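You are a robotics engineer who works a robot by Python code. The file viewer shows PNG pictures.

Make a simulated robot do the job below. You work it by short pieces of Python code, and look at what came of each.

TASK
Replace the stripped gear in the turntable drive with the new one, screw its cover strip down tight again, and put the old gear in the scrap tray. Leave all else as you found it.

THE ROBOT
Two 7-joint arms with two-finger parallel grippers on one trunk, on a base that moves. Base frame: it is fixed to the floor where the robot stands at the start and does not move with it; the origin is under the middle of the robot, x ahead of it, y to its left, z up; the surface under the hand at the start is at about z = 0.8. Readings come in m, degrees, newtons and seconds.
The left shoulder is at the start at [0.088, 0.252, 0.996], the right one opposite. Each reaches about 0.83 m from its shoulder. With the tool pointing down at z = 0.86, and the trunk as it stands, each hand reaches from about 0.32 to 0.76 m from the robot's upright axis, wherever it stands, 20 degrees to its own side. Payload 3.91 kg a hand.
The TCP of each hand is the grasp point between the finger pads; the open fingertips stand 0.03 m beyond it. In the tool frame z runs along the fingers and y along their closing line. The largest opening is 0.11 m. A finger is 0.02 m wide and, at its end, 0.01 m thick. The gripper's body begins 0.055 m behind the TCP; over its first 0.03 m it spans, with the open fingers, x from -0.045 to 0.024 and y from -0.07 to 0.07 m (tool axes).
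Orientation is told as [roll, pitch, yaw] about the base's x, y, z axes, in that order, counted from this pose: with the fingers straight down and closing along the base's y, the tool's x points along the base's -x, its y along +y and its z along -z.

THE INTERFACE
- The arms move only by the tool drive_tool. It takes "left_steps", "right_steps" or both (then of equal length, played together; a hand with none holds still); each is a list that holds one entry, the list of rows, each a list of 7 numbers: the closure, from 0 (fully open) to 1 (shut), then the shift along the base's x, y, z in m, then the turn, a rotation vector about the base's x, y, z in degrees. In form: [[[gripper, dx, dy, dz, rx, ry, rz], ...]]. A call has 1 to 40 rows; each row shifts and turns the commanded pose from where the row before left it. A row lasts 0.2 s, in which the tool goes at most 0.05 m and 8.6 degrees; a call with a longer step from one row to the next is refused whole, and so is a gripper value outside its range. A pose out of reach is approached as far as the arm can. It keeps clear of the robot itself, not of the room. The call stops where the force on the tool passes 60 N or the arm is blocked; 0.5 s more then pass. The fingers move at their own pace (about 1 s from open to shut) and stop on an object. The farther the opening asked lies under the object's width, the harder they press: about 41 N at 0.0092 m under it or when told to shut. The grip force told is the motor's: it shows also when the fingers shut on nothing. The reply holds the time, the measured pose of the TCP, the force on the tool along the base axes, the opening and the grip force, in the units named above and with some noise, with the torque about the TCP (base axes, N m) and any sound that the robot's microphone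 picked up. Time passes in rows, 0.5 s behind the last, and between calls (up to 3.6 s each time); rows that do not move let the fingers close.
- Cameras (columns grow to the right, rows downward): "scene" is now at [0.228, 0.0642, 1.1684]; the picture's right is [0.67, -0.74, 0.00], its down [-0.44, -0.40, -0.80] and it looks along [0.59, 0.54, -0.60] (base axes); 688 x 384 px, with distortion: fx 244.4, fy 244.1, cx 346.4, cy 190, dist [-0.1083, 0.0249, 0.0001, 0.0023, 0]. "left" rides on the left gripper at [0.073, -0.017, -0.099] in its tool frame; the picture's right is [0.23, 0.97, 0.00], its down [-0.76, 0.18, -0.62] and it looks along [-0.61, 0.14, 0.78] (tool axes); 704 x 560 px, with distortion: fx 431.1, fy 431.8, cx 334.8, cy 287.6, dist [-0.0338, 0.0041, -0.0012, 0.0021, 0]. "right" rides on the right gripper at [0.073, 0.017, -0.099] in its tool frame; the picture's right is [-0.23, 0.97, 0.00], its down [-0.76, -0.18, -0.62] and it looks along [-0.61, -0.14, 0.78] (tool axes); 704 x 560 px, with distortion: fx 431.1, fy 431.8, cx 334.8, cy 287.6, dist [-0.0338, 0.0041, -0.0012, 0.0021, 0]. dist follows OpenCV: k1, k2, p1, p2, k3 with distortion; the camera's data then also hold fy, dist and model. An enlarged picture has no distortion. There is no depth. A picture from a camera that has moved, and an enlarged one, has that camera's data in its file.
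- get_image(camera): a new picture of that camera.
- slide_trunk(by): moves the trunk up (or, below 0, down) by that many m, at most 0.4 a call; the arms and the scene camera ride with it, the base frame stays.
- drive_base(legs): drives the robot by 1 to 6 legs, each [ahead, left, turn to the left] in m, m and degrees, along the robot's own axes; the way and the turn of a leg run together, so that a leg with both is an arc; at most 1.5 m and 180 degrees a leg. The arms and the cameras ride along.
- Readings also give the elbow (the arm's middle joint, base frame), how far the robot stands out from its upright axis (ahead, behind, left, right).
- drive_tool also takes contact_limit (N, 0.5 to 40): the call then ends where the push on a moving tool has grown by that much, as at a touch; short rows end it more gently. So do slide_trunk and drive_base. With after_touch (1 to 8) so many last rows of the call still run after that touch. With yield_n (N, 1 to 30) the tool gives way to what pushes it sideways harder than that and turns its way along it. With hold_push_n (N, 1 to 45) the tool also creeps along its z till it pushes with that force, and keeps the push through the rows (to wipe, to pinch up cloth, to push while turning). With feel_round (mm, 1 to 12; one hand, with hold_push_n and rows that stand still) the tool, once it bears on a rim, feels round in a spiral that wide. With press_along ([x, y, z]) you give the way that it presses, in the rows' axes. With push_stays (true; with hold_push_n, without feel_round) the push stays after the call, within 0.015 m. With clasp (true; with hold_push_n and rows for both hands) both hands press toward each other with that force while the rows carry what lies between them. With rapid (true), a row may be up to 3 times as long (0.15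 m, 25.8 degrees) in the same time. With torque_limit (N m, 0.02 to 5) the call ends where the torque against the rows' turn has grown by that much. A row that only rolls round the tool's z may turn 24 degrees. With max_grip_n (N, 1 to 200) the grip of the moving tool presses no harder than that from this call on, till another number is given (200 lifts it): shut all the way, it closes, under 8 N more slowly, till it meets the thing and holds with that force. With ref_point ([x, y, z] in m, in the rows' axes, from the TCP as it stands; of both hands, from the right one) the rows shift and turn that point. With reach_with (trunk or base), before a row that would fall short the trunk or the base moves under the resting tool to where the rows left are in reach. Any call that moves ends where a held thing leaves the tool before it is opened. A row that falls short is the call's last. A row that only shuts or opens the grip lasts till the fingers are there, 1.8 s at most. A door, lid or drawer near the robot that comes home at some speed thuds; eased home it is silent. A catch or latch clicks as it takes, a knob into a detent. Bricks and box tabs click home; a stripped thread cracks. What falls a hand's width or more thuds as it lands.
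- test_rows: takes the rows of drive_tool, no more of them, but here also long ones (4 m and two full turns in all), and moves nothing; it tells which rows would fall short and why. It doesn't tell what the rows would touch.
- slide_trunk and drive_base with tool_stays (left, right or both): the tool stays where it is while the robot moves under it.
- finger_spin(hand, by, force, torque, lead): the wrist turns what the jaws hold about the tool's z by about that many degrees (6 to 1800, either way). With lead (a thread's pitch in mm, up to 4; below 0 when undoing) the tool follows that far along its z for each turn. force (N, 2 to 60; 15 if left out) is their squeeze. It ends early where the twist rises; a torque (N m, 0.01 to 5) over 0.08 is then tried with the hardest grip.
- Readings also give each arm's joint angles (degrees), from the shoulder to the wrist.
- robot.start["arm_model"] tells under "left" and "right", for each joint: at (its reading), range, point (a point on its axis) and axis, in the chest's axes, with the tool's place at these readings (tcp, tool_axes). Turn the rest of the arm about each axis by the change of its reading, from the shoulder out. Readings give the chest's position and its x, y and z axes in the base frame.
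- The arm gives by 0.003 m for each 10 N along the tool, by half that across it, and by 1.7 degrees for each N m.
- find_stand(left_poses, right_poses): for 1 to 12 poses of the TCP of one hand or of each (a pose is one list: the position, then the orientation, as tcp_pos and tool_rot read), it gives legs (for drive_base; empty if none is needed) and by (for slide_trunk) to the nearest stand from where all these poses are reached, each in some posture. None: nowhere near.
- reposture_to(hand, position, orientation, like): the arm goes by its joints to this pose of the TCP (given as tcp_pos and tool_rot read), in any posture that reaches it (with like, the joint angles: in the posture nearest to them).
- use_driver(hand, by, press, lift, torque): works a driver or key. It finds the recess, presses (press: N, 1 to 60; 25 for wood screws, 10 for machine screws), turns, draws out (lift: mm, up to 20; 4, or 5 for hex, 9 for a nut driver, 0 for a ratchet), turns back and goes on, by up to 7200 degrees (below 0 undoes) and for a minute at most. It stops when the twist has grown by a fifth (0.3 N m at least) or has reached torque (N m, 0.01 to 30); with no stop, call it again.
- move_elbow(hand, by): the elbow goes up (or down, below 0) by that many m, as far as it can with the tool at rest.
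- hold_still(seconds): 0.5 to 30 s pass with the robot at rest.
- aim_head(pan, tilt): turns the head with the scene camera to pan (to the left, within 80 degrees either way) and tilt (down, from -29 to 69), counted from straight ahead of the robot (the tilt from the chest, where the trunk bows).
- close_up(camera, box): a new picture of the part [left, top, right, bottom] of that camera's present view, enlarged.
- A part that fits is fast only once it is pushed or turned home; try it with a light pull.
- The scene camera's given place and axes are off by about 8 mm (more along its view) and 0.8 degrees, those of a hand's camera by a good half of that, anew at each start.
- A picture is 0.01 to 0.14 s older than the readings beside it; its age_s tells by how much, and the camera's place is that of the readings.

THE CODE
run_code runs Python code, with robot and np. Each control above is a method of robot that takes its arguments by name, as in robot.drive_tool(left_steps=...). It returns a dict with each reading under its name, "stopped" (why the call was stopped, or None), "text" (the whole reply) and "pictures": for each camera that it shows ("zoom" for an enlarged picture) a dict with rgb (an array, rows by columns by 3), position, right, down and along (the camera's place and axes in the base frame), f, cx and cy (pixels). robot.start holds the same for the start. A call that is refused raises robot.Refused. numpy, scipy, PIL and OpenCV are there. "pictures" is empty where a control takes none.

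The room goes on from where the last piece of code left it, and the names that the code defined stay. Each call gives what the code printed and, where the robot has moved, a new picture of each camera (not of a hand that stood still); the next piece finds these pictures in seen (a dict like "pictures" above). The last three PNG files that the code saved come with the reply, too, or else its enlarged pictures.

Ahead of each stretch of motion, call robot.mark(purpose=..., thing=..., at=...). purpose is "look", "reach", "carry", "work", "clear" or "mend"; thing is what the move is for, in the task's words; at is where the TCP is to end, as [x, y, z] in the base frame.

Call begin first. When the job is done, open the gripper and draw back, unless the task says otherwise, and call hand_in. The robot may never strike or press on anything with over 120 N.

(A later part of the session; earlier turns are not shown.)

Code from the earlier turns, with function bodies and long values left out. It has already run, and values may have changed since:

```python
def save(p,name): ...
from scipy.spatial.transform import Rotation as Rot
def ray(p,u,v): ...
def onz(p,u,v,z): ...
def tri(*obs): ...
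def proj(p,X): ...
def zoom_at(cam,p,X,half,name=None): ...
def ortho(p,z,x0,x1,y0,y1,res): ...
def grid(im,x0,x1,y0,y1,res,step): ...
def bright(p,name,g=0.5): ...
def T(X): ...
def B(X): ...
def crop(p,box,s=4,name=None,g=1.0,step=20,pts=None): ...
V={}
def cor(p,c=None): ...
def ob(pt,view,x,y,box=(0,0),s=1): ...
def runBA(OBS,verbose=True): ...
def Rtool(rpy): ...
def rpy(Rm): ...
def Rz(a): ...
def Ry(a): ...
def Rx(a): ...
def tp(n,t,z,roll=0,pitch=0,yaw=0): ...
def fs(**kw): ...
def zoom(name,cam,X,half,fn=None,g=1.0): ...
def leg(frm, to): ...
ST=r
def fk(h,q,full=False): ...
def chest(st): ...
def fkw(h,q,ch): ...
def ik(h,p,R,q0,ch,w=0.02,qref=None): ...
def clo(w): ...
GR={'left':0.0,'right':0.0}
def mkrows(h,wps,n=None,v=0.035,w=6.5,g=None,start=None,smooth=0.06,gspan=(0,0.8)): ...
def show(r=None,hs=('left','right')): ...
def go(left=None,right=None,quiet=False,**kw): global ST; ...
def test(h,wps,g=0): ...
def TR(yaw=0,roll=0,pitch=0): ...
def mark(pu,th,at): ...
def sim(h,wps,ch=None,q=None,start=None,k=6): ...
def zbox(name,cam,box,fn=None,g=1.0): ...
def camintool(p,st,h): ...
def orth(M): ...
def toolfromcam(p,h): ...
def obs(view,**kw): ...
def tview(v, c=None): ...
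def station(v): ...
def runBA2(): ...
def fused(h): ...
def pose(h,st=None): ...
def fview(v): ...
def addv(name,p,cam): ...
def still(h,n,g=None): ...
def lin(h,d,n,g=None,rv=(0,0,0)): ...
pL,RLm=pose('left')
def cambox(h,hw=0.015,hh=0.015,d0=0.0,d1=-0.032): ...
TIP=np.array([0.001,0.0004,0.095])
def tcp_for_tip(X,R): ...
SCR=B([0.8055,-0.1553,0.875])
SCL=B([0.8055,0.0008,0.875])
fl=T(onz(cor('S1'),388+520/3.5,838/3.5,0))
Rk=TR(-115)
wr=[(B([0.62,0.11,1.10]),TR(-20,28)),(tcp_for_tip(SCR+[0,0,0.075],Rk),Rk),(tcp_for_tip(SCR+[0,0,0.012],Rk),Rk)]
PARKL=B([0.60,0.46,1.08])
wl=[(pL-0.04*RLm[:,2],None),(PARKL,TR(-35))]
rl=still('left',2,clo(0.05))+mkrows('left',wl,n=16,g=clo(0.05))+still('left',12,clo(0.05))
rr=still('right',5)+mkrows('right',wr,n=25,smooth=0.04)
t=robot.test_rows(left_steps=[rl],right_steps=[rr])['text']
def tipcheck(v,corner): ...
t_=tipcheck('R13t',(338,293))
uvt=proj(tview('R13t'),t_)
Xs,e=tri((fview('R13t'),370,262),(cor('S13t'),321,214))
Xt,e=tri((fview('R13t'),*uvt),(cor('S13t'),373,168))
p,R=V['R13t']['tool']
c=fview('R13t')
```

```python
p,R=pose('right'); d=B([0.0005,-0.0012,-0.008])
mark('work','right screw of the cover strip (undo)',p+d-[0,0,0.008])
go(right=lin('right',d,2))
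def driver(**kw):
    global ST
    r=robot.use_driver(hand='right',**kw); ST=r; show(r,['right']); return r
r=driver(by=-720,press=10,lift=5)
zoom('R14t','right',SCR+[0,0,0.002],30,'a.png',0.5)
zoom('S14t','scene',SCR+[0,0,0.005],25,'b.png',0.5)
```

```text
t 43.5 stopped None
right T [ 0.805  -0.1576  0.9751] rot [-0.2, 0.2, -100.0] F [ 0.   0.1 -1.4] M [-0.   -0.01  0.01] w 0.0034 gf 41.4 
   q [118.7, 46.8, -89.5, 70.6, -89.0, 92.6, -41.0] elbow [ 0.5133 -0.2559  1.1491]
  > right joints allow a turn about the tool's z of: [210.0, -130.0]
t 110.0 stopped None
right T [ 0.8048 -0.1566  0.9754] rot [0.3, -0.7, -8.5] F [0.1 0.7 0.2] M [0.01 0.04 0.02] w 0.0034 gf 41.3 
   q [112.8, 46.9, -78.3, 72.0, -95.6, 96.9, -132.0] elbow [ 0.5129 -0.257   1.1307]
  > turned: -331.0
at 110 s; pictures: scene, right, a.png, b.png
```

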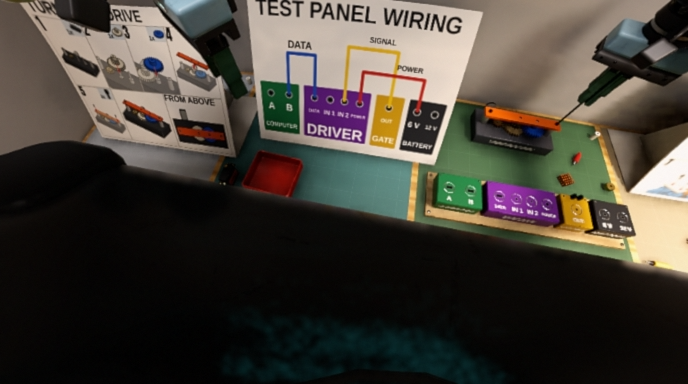

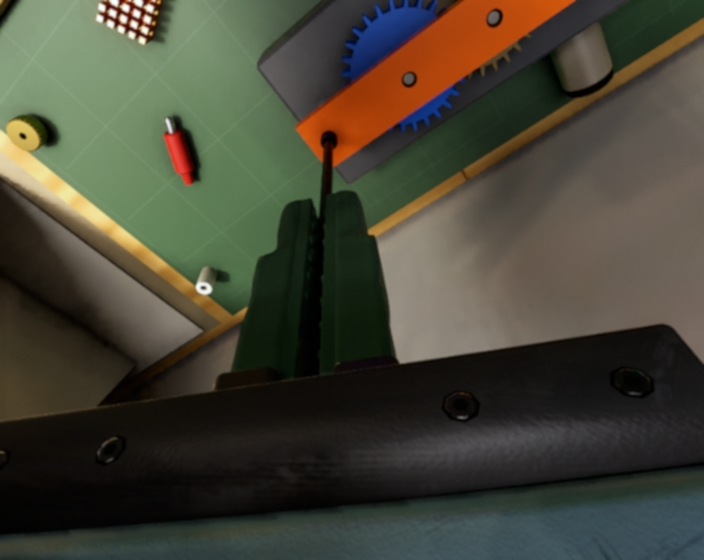

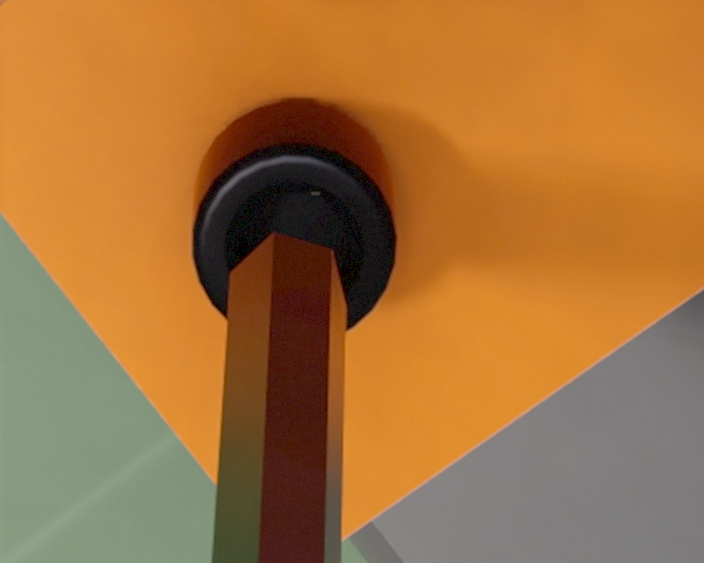

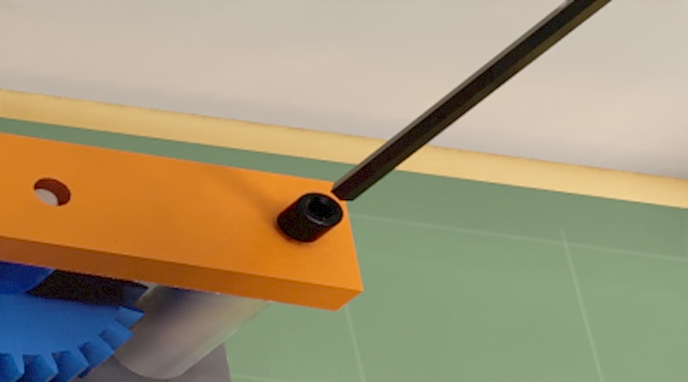

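```python
print(ST['text'][-300:])
t_=tipcheck('R14t',(274,232)); print('tip',t_)
p,R=V['R14t']['tool']; Xs=onz(fview('R14t'),294,243,0.8757); print(T(Xs),T(p+R@t_))
def yawof(R): return rpy(Rz(-15)@R)[2]
def level_rows(dtip=(0,0,0),n=1):
    p,R=pose('right'); rv=np.degrees(np.cross(R[:,2],[0,0,-1]))
    return lin('right',dtip,n,rv=rv)
def roll_rows(a,h='right',mx=23.5):
    n=int(np.ceil(abs(a)/mx+1)); sp=np.ones(n); 
    if n>2: sp[[0,-1]]=0.5
    return [[GR[h],0,0,0,0,0,float(a*s/sp.sum())] for s in sp]
d=Xs-(p+R@t_); d[2]=-0.0015
rows=level_rows(d)+roll_rows(-243)
try:
    go(right=rows,ref_point=[float(x) for x in R@TIP])
    zoom('R15t','right',SCR+[0,0,0.002],30,'a.png',0.4)
    zoom('S15t','scene',SCR+[0,0,0.005],25,'b.png',0.5)
except robot.Refused as e: print('refused',e)
```

```text
runk travel left (down, up): [-0.402, 0.112]
robot x, y, heading: [0.136, 0.2626, 14.8]
stands out: [0.652, 0.29, 0.577, 0.544]
chest position: [0.1805, 0.2735, 1.1483]
chest axes: [[0.864, 0.2313, -0.4473], [-0.2587, 0.966, 0.0], [0.4321, 0.1157, 0.8944]]
head pan, tilt: [12.1, 66.0]
turned: -331.0
tip [0.001  0.0002 0.095 ]
[ 0.8047 -0.1567  0.8757] [ 0.8043 -0.1568  0.8811]
t 113.0 stopped None
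right T [ 0.8055 -0.1543  0.974 ] rot [-0.2, -0.1, 108.4] F [ 0.4 -0.2  0. ] M [ 0.04 -0.02  0.03] w 0.0034 gf 41.6 
   q [108.3, 45.3, -70.2, 71.1, -100.2, 100.9, 110.4] elbow [ 0.516  -0.249   1.1132]
  > right joints allow a turn about the tool's z of: [60.0, -280.0]
at 113 s; pictures: scene, right, a.png, b.png
```

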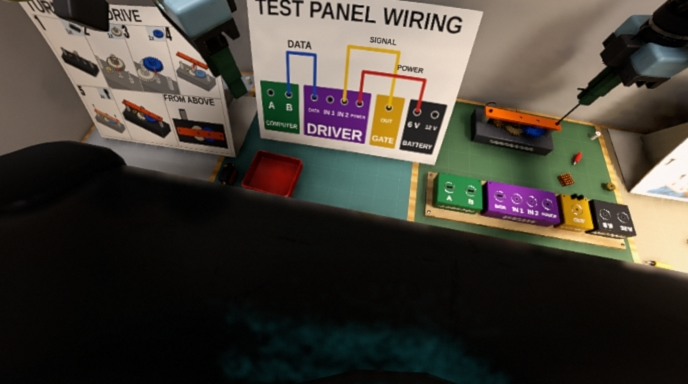

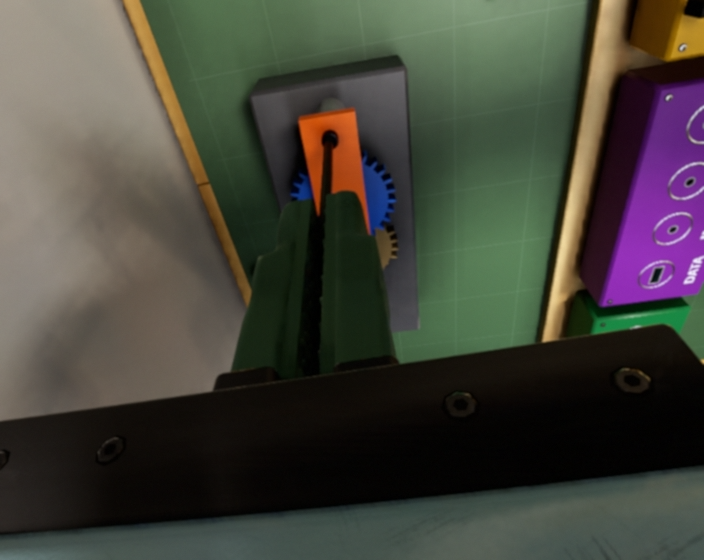

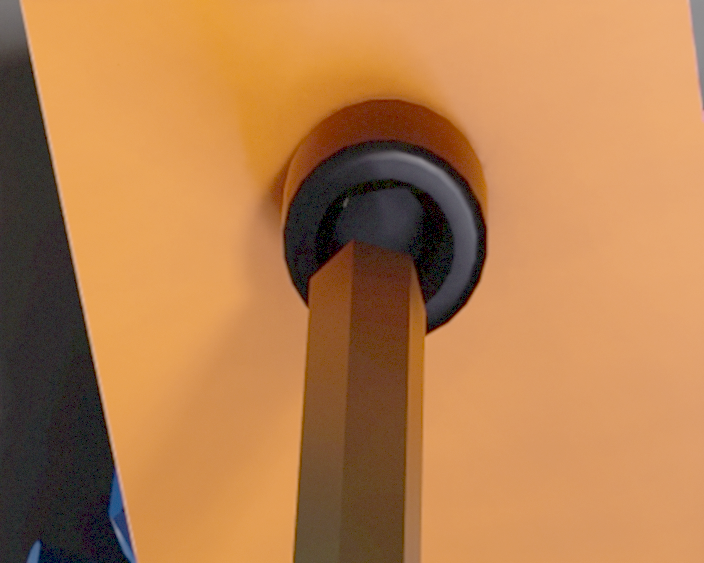

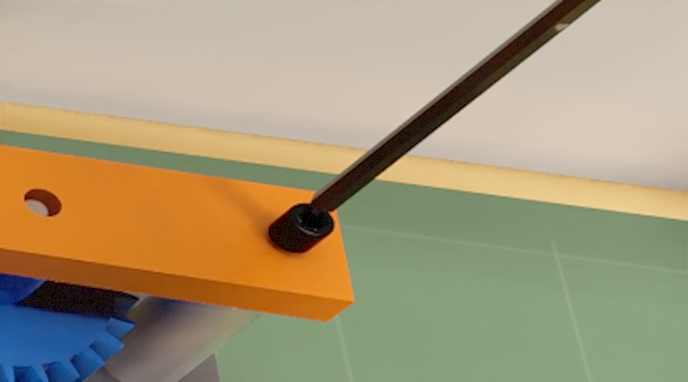

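```python
def stereo(rv,scr,corner,sv,sscr,stip):
    t_=tipcheck(rv,corner); uvt=proj(tview(rv),t_)
    Xs,e=tri((fview(rv),*scr),(cor(sv),*sscr)); Xt,e2=tri((fview(rv),*uvt),(cor(sv),*stip))
    p,R=V[rv]['tool']; tw=p+R@t_; dz=Xs[2]-Xt[2]
    d=onz(fview(rv),*scr,tw[2]+dz)-tw
    print('tip in tool',t_,'screw',T(Xs),e,e2,'diff',T(Xs-Xt)*1000,'cam only',T(d)*1000); return d
d=stereo('R15t',(386,241),(354,240),'S15t',(311,219),(321,205))
go(right=lin('right',[d[0],d[1],-0.001],1)+lin('right',[0,0,d[2]+0.001-0.004],3)+still('right',2))
zoom('R16t','right',SCR+[0,0,0.002],30,'a.png',0.4)
zoom('S16t','scene',SCR+[0,0,0.005],25,'b.png',0.5)
print(T(pose('right')[0]))
```

```text
tip in tool [0.0009 0.0001 0.095 ] screw [ 0.8049 -0.1558  0.8747] [0.0004, 0.0004] [0.0002, 0.0002] diff [-0.6773 -0.7566 -3.1949] cam only [-0.8275 -0.8738 -3.1949]
t 114.3 stopped None
right T [ 0.8046 -0.1563  0.9713] rot [-0.2, 0.0, 108.5] F [0.3 0.4 6.1] M [ 0.02  0.   -0.02] w 0.0034 gf 41.1 
   q [107.9, 45.5, -70.3, 71.2, -100.4, 100.4, 110.0] elbow [ 0.5158 -0.2497  1.1099]
  > left_mean force: [0.35, -0.49, 0.18]
  > right_mean force: [-0.22, -0.53, 5.61]
  > right joints allow a turn about the tool's z of: [60.0, -280.0]
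[ 0.8043 -0.1571  0.9715]
at 114 s; pictures: scene, right, a.png, b.png
```

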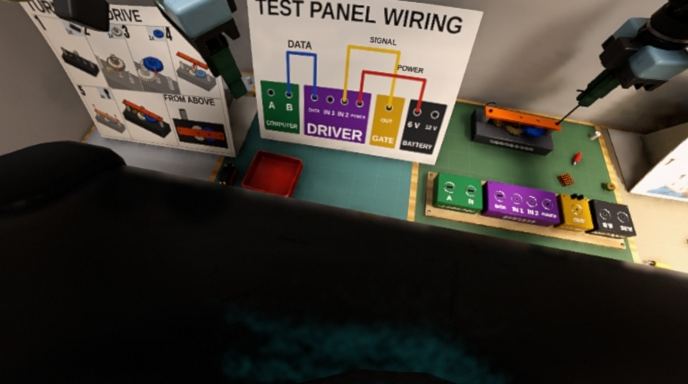

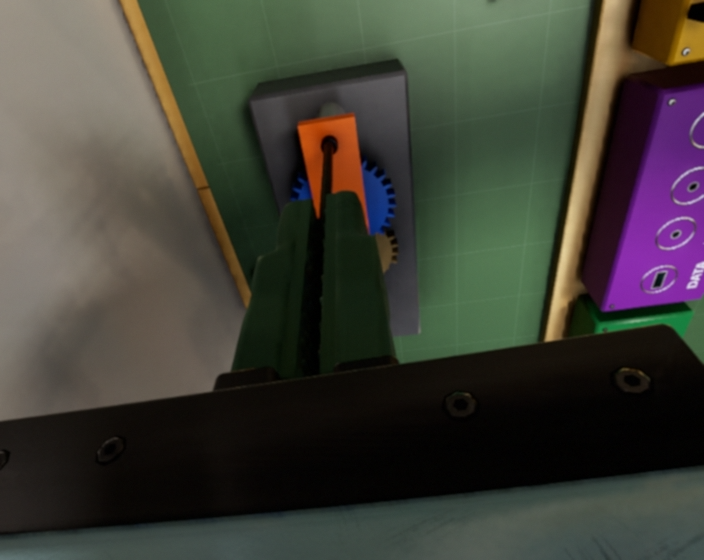

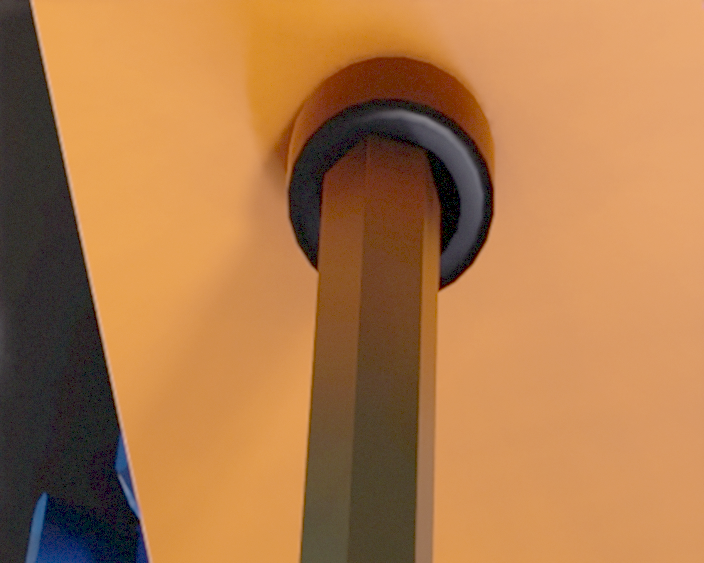

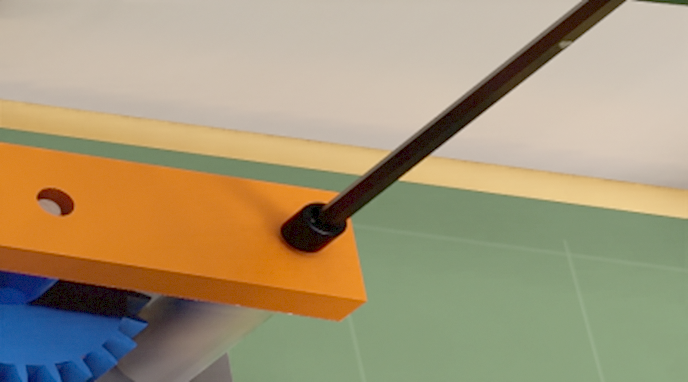

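```python
c=fview('R16t'); p,R=V['R16t']['tool']
uvt=proj(tview('R16t'),[0.0009,0.0001,0.095]); print(uvt)
tw=p+R@np.array([0.0009,0.0001,0.095]); d=onz(c,391,199,tw[2])-tw; print(T(d)*1000)
TIP=np.array([0.0009,0.0001,0.095])
go(right=lin('right',d*1.2,2,rv=(0,0,6))+still('right',2),ref_point=[float(x) for x in R@TIP])
def tipz(name,fn=None,g=0.4): return zbox(name,'right',[299,118,359,166],fn,g)
tipz('R17t','a.png')
zoom('S17t','scene',SCR+[0,0,0.005],25,'b.png',0.5)
print(T(pose('right')[0]))
```

```text
[380.4424 191.8929]
[-0.3571  0.3445  0.    ]
t 115.5 stopped None
right T [ 0.8051 -0.1559  0.9709] rot [-0.6, 0.4, 114.4] F [ 0.2 -1.7  7.7] M [-0.11 -0.04 -0.01] w 0.0034 gf 41.1 
   q [107.9, 45.8, -70.5, 72.0, -100.5, 100.1, 104.7] elbow [ 0.5135 -0.2533  1.1088]
  > left_mean force: [0.16, 0.22, -0.07]
  > right_mean force: [0.81, -0.88, 7.34]
  > right joints allow a turn about the tool's z of: [70.0, -270.0]
[ 0.8045 -0.1564  0.9714]
at 116 s; pictures: scene, right, a.png, b.png
```

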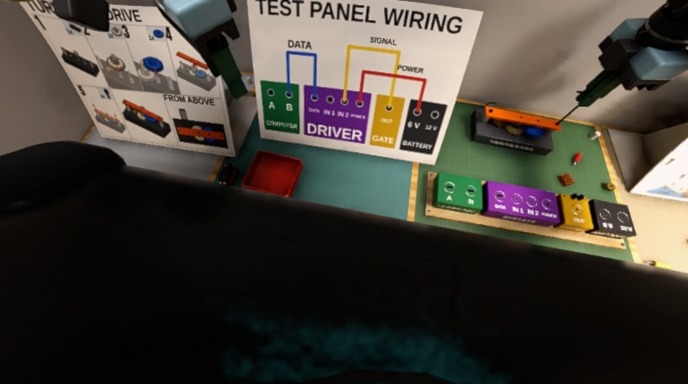

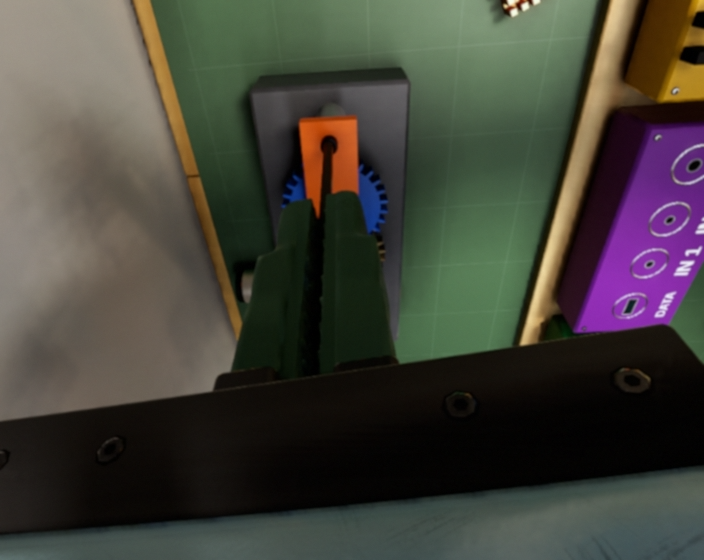

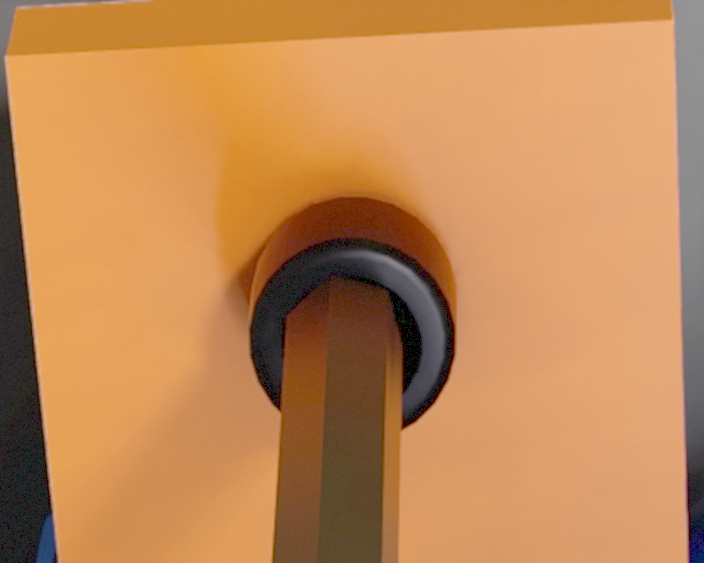

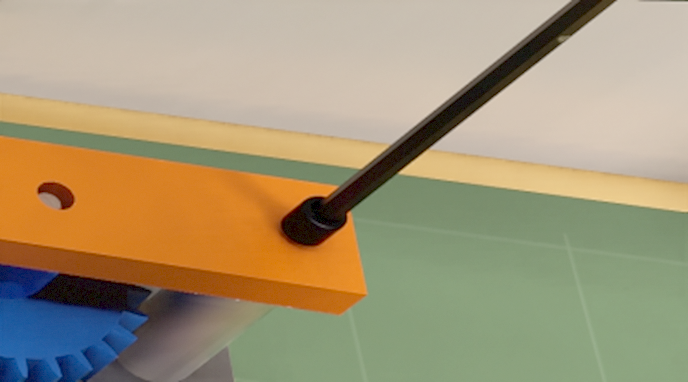

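```python
p,R=pose('right'); Rk=TR(yawof(R))
SCR=B([0.8050,-0.1563,0.875]); SCL=B([0.8052,0.0,0.875])
tg=tcp_for_tip(SCL+[0,0,0.009],Rk)
mark('carry','hex key to the left screw of the cover strip',tg)
go(right=mkrows('right',[(p+[0,0,0.025],Rk),(tg+[0,0,0.02],None),(tg+[0,0,0.003],None)],v=0.028,smooth=0.04))
tipz('R18t','a.png')
zoom('S18t','scene',SCL+[0,0,0.005],25,'b.png',0.5)
print(T(pose('right')[0]))
```

```text
t 117.9 stopped None
right T [0.8048 0.0009 0.9781] rot [0.2, -0.3, 114.4] F [-0.7  0.2 -0.3] M [ 0.   -0.03 -0.02] w 0.0034 gf 40.8 
   q [109.2, 31.0, -72.1, 75.3, -99.6, 101.9, 122.9] elbow [ 0.5616 -0.1778  1.1088]
  > right joints allow a turn about the tool's z of: [50.0, -290.0]
[0.8041 0.0012 0.9783]
at 118 s; pictures: scene, right, a.png, b.png
```

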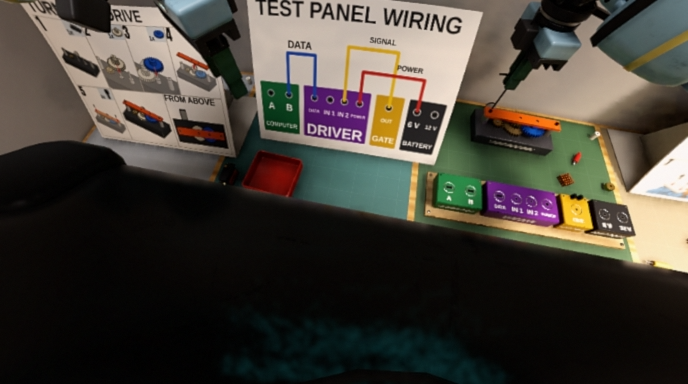

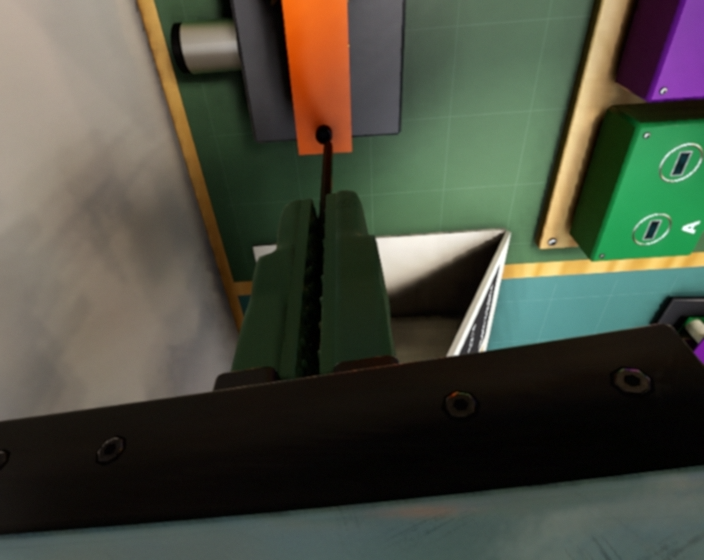

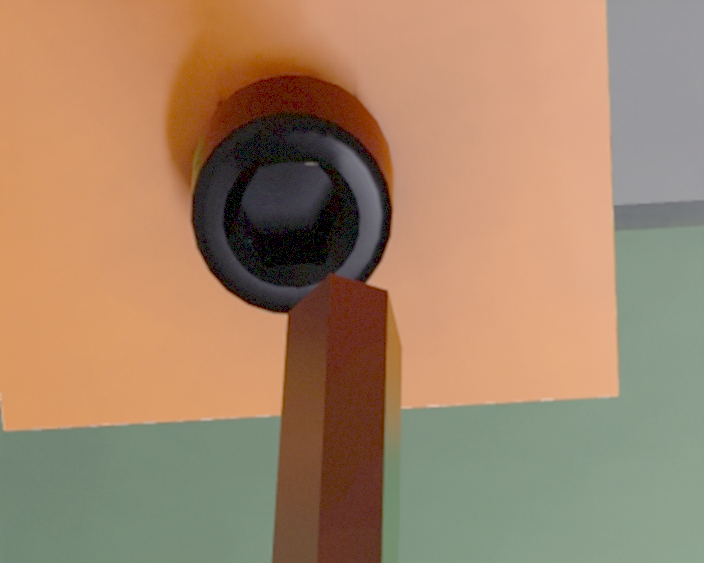

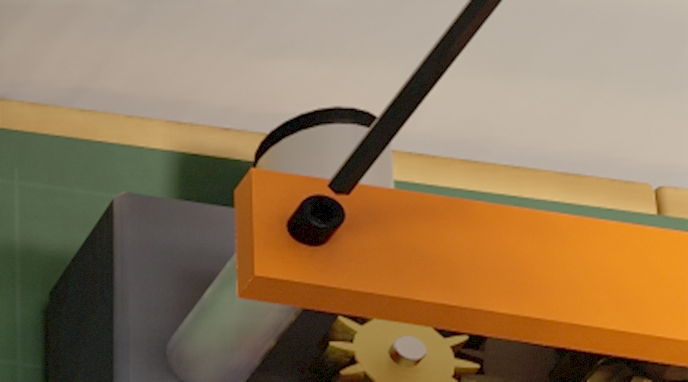

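```python
d=stereo('R18t',(292,213),(331,273),'S18t',(322,213),(340,186))
p,R=pose('right'); print(T(p+R@TIP+d))
mark('work','left screw of the cover strip (undo)',p+d-[0,0,0.003])
go(right=level_rows([d[0],d[1],d[2]+0.005],2),ref_point=[float(x) for x in R@TIP])
tipz('R19t','c.png')
r=driver(by=-240,press=10,lift=5)
tipz('R20t','a.png')
zoom('S20t','scene',SCL+[0,0,0.005],25,'b.png',0.5)
```

```text
tip in tool [0.001  0.0001 0.095 ] screw [ 0.8061 -0.0002  0.8734] [0.0003, 0.0003] [0.0003, 0.0003] diff [ 2.1061 -1.5647 -8.7164] cam only [ 2.1006 -1.5278 -8.7164]
[ 0.8059 -0.0008  0.8746]
t 118.7 stopped None
right T [ 0.8077 -0.0001  0.9738] rot [0.2, -0.3, 114.4] F [-0.1 -0.2  0.2] M [-0.01  0.    0.02] w 0.0034 gf 40.6 
   q [109.0, 30.8, -72.2, 74.5, -99.9, 101.6, 122.3] elbow [ 0.5635 -0.1801  1.1093]
  > right joints allow a turn about the tool's z of: [50.0, -290.0]
t 142.4 stopped None
right T [ 0.8056 -0.002   0.9685] rot [0.5, -0.8, 6.7] F [-0.5  1.1  0.8] M [ 0.07  0.02 -0.01] w 0.0037 gf 40.9 
   q [112.5, 32.8, -79.7, 76.3, -95.5, 96.1, -128.7] elbow [ 0.5616 -0.1871  1.1236]
  > turned: -238.0
at 142 s; pictures: scene, right, c.png, a.png, b.png
```

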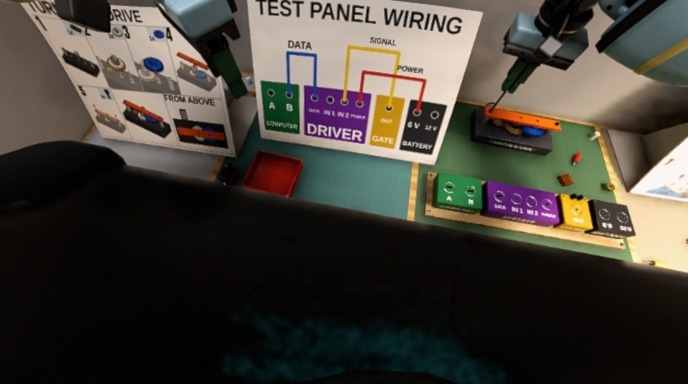

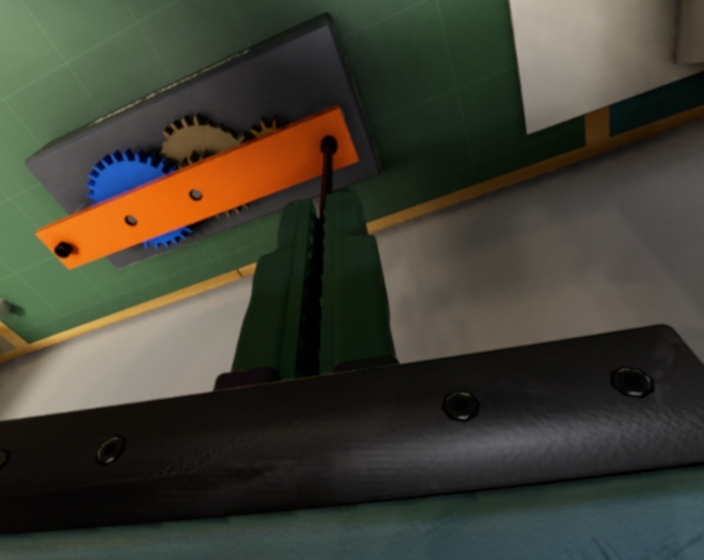

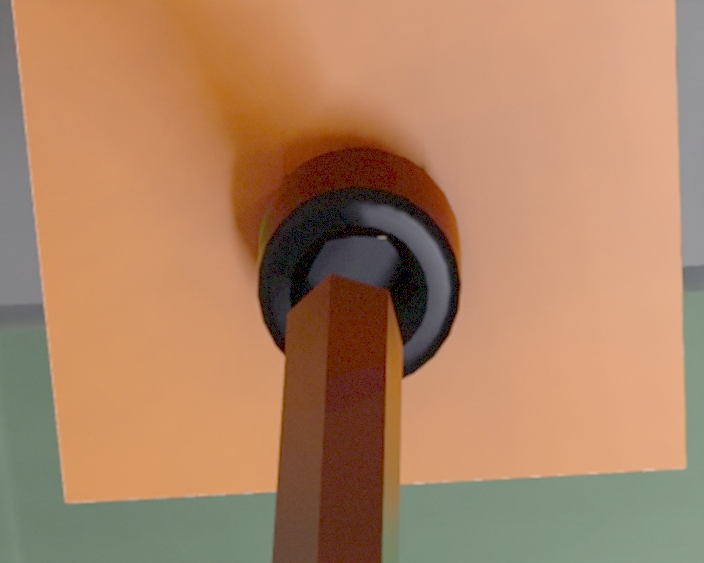

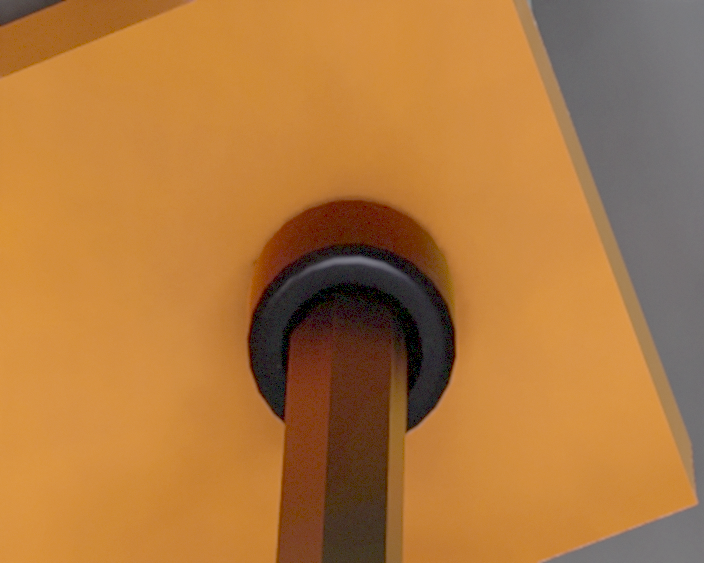

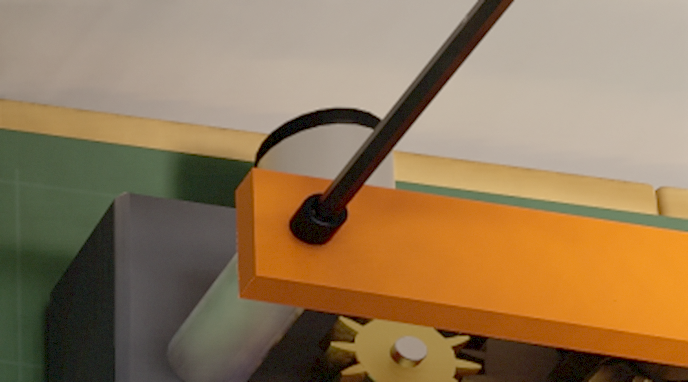

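```python
CUR=(0.2,0.219,0.0)
def emu(stand,n,t,z,yaw=0,roll=0,pitch=0):
    Rr=Rz(CUR[2]-stand[2]); X=Rr@np.array([n-stand[0],t-stand[1],z])+[CUR[0],CUR[1],0]
    return (B(X),Rz(15)@Rr@Rz(-15)@TR(yaw,roll,pitch))
def unemu(stand,X):
    return Rz(stand[2]-CUR[2])@(T(X)-[CUR[0],CUR[1],0])+[stand[0],stand[1],0]
for stand in ((0.2,0.219,-55),(0.2,0.219,-62),(0.205,0.195,-55)):
    print(stand)
    W=[(0.805,0.0,0.95,-135),(0.805,0,0.90,-135),(0.805,-0.156,0.93,-135),(0.805,-0.156,0.9,-135),(0.805,-0.078,0.89,-90),(0.71,-0.03,0.835,-90),(0.805,-0.071,0.88,-90),(0.7,0.05,1.0,-60),(0.575,0.452,0.95,0),(0.575,0.452,0.86,0),(0.575,0.452,0.95,0),(0.55,0.2,0.98,-40),(0.452,0.036,0.92,-90),(0.452,0.036,0.845,-90)]
    wl=[emu(stand,*w) for w in W]; test('left',wl)
    q=np.array(ST['left_joint angles']); ch=chest(ST)
    for w,(a,b) in zip(W,wl):
        q,e=ik('left',a,b,q,ch); print(w,q.round(0),round(e,1),unemu(stand,fkw('left',q,ch)[2][3]).round(3))
```

```text
(0.2, 0.219, -55)
left left hand would fall short: row 9, 10, 11, 12, 13, 14 (row 9: joint 4 at its end (1 is at the shoulder); short by 0.288 m and 41.0 degrees; another posture of the arm reaches the last pose; with reach_with the robot looks for a place from which the rows are in reach)
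(0.805, 0.0, 0.95, -135) [114.  59. -86.  95.  89. -92. -45.] 0.0 [0.776 0.307 1.132]
(0.805, 0, 0.9, -135) [109.  59. -88.  94.  86. -86. -45.] 0.0 [0.775 0.306 1.115]
(0.805, -0.156, 0.93, -135) [114.  30. -88.  57.  87. -89. -53.] 0.0 [0.73  0.143 1.125]
(0.805, -0.156, 0.9, -135) [111.  30. -88.  56.  86. -87. -54.] 0.0 [0.729 0.142 1.11 ]
(0.805, -0.078, 0.89, -90) [109.  45. -88.  78.  85. -86.  -2.] 0.0 [0.763 0.227 1.105]
(0.71, -0.03, 0.835, -90) [102.  52. -90. 102.  79. -81.  17.] 0.0 [0.768 0.268 1.081]
(0.805, -0.071, 0.88, -90) [107.  46. -87.  79.  84. -85.  -2.] 0.0 [0.764 0.234 1.1  ]
(0.7, 0.05, 1.0, -60) [118.  66. -82. 120.  95. -98.  50.] 0.0 [0.774 0.346 1.146]
(0.575, 0.452, 0.95, 0) [ 31. 147. -98. 144. 164. -14. -26.] 58.3 [0.596 0.45  1.401]
(0.575, 0.452, 0.86, 0) [  37.  135. -106.  144.  164.    3.  -30.] 29.6 [0.624 0.497 1.348]
(0.575, 0.452, 0.95, 0) [-24. 147. -98. 144.  70.  58.  65.] 41.8 [0.725 0.266 1.31 ]
(0.55, 0.2, 0.98, -40) [ 18. 147. -26. 144. -14.  33. 172.] 96.1 [0.638 0.367 1.404]
(0.452, 0.036, 0.92, -90) [-17. 147.  24. 138. -34.  21. 172.] 104.1 [0.706 0.232 1.328]
(0.452, 0.036, 0.845, -90) [-34. 147.  24. 131. -42.  16. 172.] 110.9 [0.732 0.195 1.257]
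(0.2, 0.219, -62)
left left hand would fall short: row 9, 10, 11, 12, 13, 14 (row 9: joint 4 at its end (1 is at the shoulder); short by 0.319 m and 45.0 degrees; another posture of the arm reaches the last pose; with reach_with the robot looks for a place from which the rows are in reach)
(0.805, 0.0, 0.95, -135) [113.  72. -86. 102.  89. -91. -43.] 0.0 [0.784 0.308 1.134]
(0.805, 0, 0.9, -135) [109.  71. -89. 101.  86. -84. -43.] 0.0 [0.784 0.306 1.121]
(0.805, -0.156, 0.93, -135) [113.  44. -88.  69.  88. -89. -48.] 0.0 [0.758 0.149 1.126]
(0.805, -0.156, 0.9, -135) [111.  44. -88.  68.  87. -86. -48.] 0.0 [0.757 0.148 1.113]
(0.805, -0.078, 0.89, -90) [108.  58. -88.  87.  86. -85.   1.] 0.0 [0.78  0.228 1.111]
(0.71, -0.03, 0.835, -90) [102.  63. -92. 109.  79. -78.  19.] 0.0 [0.782 0.262 1.093]
(0.805, -0.071, 0.88, -90) [107.  59. -88.  88.  85. -84.   1.] 0.0 [0.781 0.234 1.107]
(0.7, 0.05, 1.0, -60) [117.  78. -81. 126.  96. -98.  51.] 0.0 [0.779 0.345 1.145]
(0.575, 0.452, 0.95, 0) [  33.  147. -111.  144.  164.  -11.  -30.] 55.5 [0.614 0.411 1.4  ]
(0.575, 0.452, 0.86, 0) [  49.  140. -124.  144.  164.    5.  -38.] 18.6 [0.608 0.485 1.353]
(0.575, 0.452, 0.95, 0) [  -3.  141. -115.  144.   67.   47.   61.] 30.2 [0.707 0.295 1.354]
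(0.55, 0.2, 0.98, -40) [ 23. 147. -38. 144. -16.  37. 172.] 103.2 [0.645 0.336 1.406]
(0.452, 0.036, 0.92, -90) [-10. 147.  14. 144. -31.  16. 172.] 96.4 [0.697 0.193 1.348]
(0.452, 0.036, 0.845, -90) [-28. 147.  14. 137. -37.   8. 172.] 102.7 [0.722 0.144 1.278]
(0.205, 0.195, -55)
left left hand would fall short: row 9, 10, 11, 12, 13, 14 (row 9: joint 4 at its end (1 is at the shoulder); short by 0.31 m and 44.0 degrees; another posture of the arm reaches the last pose; with reach_with the robot looks for a place from which the rows are in reach)
(0.805, 0.0, 0.95, -135) [114.  64. -86. 100.  89. -92. -44.] 0.0 [0.78  0.308 1.132]
(0.805, 0, 0.9, -135) [109.  63. -88.  99.  86. -85. -44.] 0.0 [0.78  0.306 1.116]
(0.805, -0.156, 0.93, -135) [113.  35. -87.  66.  87. -89. -50.] 0.0 [0.75  0.148 1.124]
(0.805, -0.156, 0.9, -135) [111.  35. -88.  65.  86. -87. -50.] 0.0 [0.749 0.147 1.11 ]
(0.805, -0.078, 0.89, -90) [108.  50. -88.  84.  85. -86.  -0.] 0.0 [0.774 0.228 1.106]
(0.71, -0.03, 0.835, -90) [102.  55. -91. 107.  78. -80.  18.] 0.0 [0.776 0.266 1.084]
(0.805, -0.071, 0.88, -90) [107.  51. -87.  85.  84. -85.  -0.] 0.0 [0.775 0.235 1.101]
(0.7, 0.05, 1.0, -60) [117.  70. -81. 125.  96. -98.  50.] 0.0 [0.776 0.346 1.146]
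(0.575, 0.452, 0.95, 0) [  31.  147. -103.  144.  164.  -11.  -30.] 53.9 [0.6   0.428 1.401]
(0.575, 0.452, 0.86, 0) [  42.  137. -113.  144.  164.    5.  -36.] 20.1 [0.61  0.486 1.352]
(0.575, 0.452, 0.95, 0) [ -10.  145. -105.  144.   67.   48.   62.] 31.7 [0.705 0.29  1.351]
(0.55, 0.2, 0.98, -40) [ 20. 147. -30. 144. -17.  37. 172.] 100.7 [0.638 0.353 1.406]
(0.452, 0.036, 0.92, -90) [-14. 147.  20. 143. -34.  19. 172.] 102.9 [0.706 0.218 1.338]
(0.452, 0.036, 0.845, -90) [-32. 147.  21. 135. -42.  13. 172.] 110.7 [0.736 0.175 1.264]
at 142 s; pictures: scene
```

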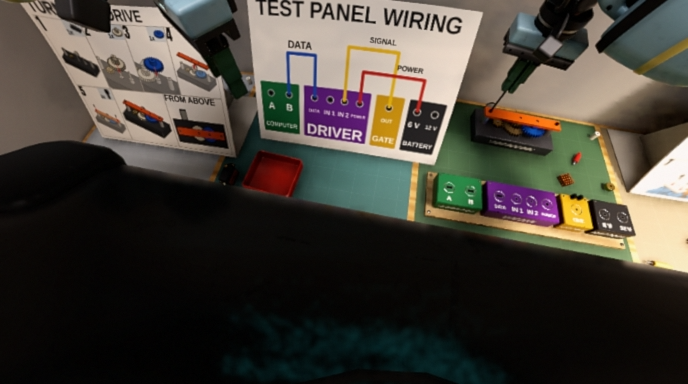

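```python
def rowsfor(h,wps,g):
    p,R=pose(h); rows=[]
    for a,b in wps:
        b=R if b is None else b
        rows.append([g,*map(float,np.array(a)-p),*map(float,np.degrees(Rot.from_matrix(b@R.T).as_rotvec()))]); p,R=np.array(a),b
    return rows
for stand in ((0.2,0.219,0),(0.2,0.219,-8),(0.165,0.219,0)):
    print(stand)
    W=[(0.805,0.0,1.0,-8),(0.805,-0.071,0.88,0),(0.805,-0.071,0.95,0),(0.62,0.2,0.95,0),(0.575,0.44,0.93,0),(0.575,0.44,0.855,0),(0.575,0.44,0.93,0),(0.52,0.2,0.94,-20),(0.452,0.036,0.90,-60),(0.452,0.036,0.845,-60),(0.46,0.03,0.93,-60),(0.805,-0.156,0.93,-100),(0.805,-0.156,0.9,-100),(0.805,-0.078,0.89,-90),(0.71,-0.03,0.835,-90)]
    wr=[emu(stand,*w) for w in W]
    wl=[(B([0.5,0.68,1.05]),TR(-50))]*len(W)
    print(robot.test_rows(left_steps=[rowsfor('left',wl,1)],right_steps=[rowsfor('right',wr,1)])['text'])
    q=np.array(ST['right_joint angles']); ch=chest(ST)
    for w,(a,b) in zip(W,wr):
        q,e=ik('right',a,b,q,ch); print(w,q.round(0),round(e,1),unemu(stand,fkw('right',q,ch)[2][3]).round(3))
```

```text
(0.2, 0.219, 0)
right hand would fall short: row 5, 6, 7, 9, 10, 11, 12 (row 5: the arm would meet the robot's body; short by 0.041 m and 0.0 degrees; another posture of the arm reaches the last pose; with reach_with the robot looks for a place from which the rows are in reach)
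(0.805, 0.0, 1.0, -8) [ 115.   32.  -79.   75.  -94.  100. -129.] 0.0 [ 0.562 -0.184  1.139]
(0.805, -0.071, 0.88, 0) [ 105.   39.  -83.   74.  -99.   88. -145.] 0.0 [ 0.536 -0.221  1.088]
(0.805, -0.071, 0.95, 0) [ 111.   40.  -81.   75.  -96.   95. -145.] 0.0 [ 0.538 -0.224  1.118]
(0.62, 0.2, 0.95, 0) [110.  17. -82. 108. -95.  97. -90.] 0.0 [ 0.588 -0.105  1.104]
(0.575, 0.44, 0.93, 0) [113. -23. -90.  69. -94.  89. -88.] 5.6 [0.557 0.123 1.121]
(0.575, 0.44, 0.855, 0) [ 100.  -23.  -90.   67. -107.   88.  -90.] 6.3 [0.545 0.123 1.054]
(0.575, 0.44, 0.93, 0) [113. -23. -90.  69. -94.  89. -88.] 5.6 [0.557 0.123 1.121]
(0.52, 0.2, 0.94, -20) [114.  17. -89. 125. -92.  91. -51.] 0.0 [ 0.59  -0.101  1.123]
(0.452, 0.036, 0.9, -60) [ 89.  45. -75. 144. -98. 104. -24.] 32.8 [ 0.492 -0.251  1.028]
(0.452, 0.036, 0.845, -60) [  72.   46.  -72.  144. -116.  105.  -30.] 20.5 [ 0.448 -0.256  0.97 ]
(0.46, 0.03, 0.93, -60) [ 81.  43. -59. 144. -93. 115. -25.] 32.2 [ 0.486 -0.241  1.001]
(0.805, -0.156, 0.93, -100) [  98.   43.  -60.   71. -109.  101.  -58.] 0.0 [ 0.513 -0.244  1.07 ]
(0.805, -0.156, 0.9, -100) [  95.   43.  -60.   70. -110.   98.  -58.] 0.0 [ 0.511 -0.243  1.058]
(0.805, -0.078, 0.89, -90) [  95.   37.  -63.   74. -110.   98.  -59.] 0.0 [ 0.53  -0.214  1.048]
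(0.71, -0.03, 0.835, -90) [  84.   44.  -64.   99. -113.   95.  -41.] 0.0 [ 0.488 -0.244  1.009]
(0.2, 0.219, -8)
right hand would fall short: row 5, 6, 7, 8, 9, 10, 11 (row 5: the arm would meet the robot's body; short by 0.096 m and 0.0 degrees; another posture of the arm reaches the last pose; with reach_with the robot looks for a place from which the rows are in reach)
(0.805, 0.0, 1.0, -8) [ 117.   17.  -80.   61.  -95.   99. -136.] 0.0 [ 0.541 -0.154  1.145]
(0.805, -0.071, 0.88, 0) [ 107.   24.  -84.   61.  -99.   88. -152.] 0.0 [ 0.521 -0.191  1.088]
(0.805, -0.071, 0.95, 0) [ 113.   25.  -82.   62.  -96.   94. -151.] 0.0 [ 0.523 -0.195  1.121]
(0.62, 0.2, 0.95, 0) [110.   7. -83.  99. -95.  97. -97.] 0.0 [ 0.554 -0.1    1.105]
(0.575, 0.44, 0.93, 0) [112. -23. -90.  75. -95.  81. -90.] 39.2 [0.54  0.075 1.116]
(0.575, 0.44, 0.855, 0) [  97.  -23.  -90.   73. -110.   82.  -93.] 38.9 [0.525 0.077 1.042]
(0.575, 0.44, 0.93, 0) [112. -23. -90.  75. -95.  81. -90.] 39.2 [0.54  0.075 1.116]
(0.52, 0.2, 0.94, -20) [117.   9. -92. 119. -91.  89. -58.] 0.0 [ 0.555 -0.107  1.138]
(0.452, 0.036, 0.9, -60) [108.  40. -94. 144. -99.  90. -24.] 9.1 [ 0.468 -0.268  1.096]
(0.452, 0.036, 0.845, -60) [ 101.   41. -101.  143. -114.   87.  -24.] 0.0 [ 0.456 -0.271  1.063]
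(0.46, 0.03, 0.93, -60) [109.  42. -87. 144. -93.  94. -26.] 8.1 [ 0.463 -0.275  1.105]
(0.805, -0.156, 0.93, -100) [113.  31. -86.  58. -94.  90. -61.] 0.0 [ 0.504 -0.226  1.122]
(0.805, -0.156, 0.9, -100) [110.  31. -86.  57. -95.  87. -62.] 0.0 [ 0.504 -0.224  1.107]
(0.805, -0.078, 0.89, -90) [109.  25. -87.  61. -96.  87. -62.] 0.0 [ 0.521 -0.196  1.101]
(0.71, -0.03, 0.835, -90) [ 103.   34.  -90.   90. -101.   83.  -41.] 0.0 [ 0.487 -0.239  1.071]
(0.165, 0.219, 0)
right hand would fall short: row 5, 6, 7, 9, 10, 11 (row 5: the arm would meet the robot's body; short by 0.044 m and 0.0 degrees; another posture of the arm reaches the last pose; with reach_with the robot looks for a place from which the rows are in reach)
(0.805, 0.0, 1.0, -8) [ 116.   26.  -80.   62.  -95.   99. -136.] 0.0 [ 0.541 -0.153  1.144]
(0.805, -0.071, 0.88, 0) [ 106.   33.  -83.   61.  -98.   87. -152.] 0.0 [ 0.52  -0.189  1.089]
(0.805, -0.071, 0.95, 0) [ 112.   33.  -81.   63.  -96.   94. -151.] 0.0 [ 0.522 -0.192  1.121]
(0.62, 0.2, 0.95, 0) [110.  16. -82. 100. -95.  97. -97.] 0.0 [ 0.554 -0.1    1.106]
(0.575, 0.44, 0.93, 0) [113. -23. -90.  63. -93.  88. -94.] 8.2 [0.522 0.123 1.123]
(0.575, 0.44, 0.855, 0) [ 101.  -23.  -90.   61. -105.   86.  -96.] 9.7 [0.512 0.123 1.062]
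(0.575, 0.44, 0.93, 0) [113. -23. -90.  63. -93.  88. -94.] 8.2 [0.522 0.123 1.123]
(0.52, 0.2, 0.94, -20) [114.  18. -90. 120. -92.  91. -58.] 0.0 [ 0.554 -0.107  1.127]
(0.452, 0.036, 0.9, -60) [ 104.   49.  -89.  144. -100.   92.  -26.] 11.0 [ 0.461 -0.268  1.086]
(0.452, 0.036, 0.845, -60) [  97.   50.  -95.  144. -114.   88.  -26.] 0.0 [ 0.448 -0.272  1.057]
(0.46, 0.03, 0.93, -60) [103.  51. -81. 144. -94.  97. -27.] 9.8 [ 0.457 -0.273  1.09 ]
(0.805, -0.156, 0.93, -100) [110.  39. -80.  58. -97.  92. -62.] 0.0 [ 0.503 -0.222  1.113]
(0.805, -0.156, 0.9, -100) [107.  39. -81.  57. -98.  89. -63.] 0.0 [ 0.503 -0.22   1.1  ]
(0.805, -0.078, 0.89, -90) [107.  33. -82.  61. -98.  88. -63.] 0.0 [ 0.519 -0.193  1.093]
(0.71, -0.03, 0.835, -90) [  99.   42.  -84.   90. -103.   84.  -42.] 0.0 [ 0.483 -0.236  1.063]
at 142 s; pictures: scene
```

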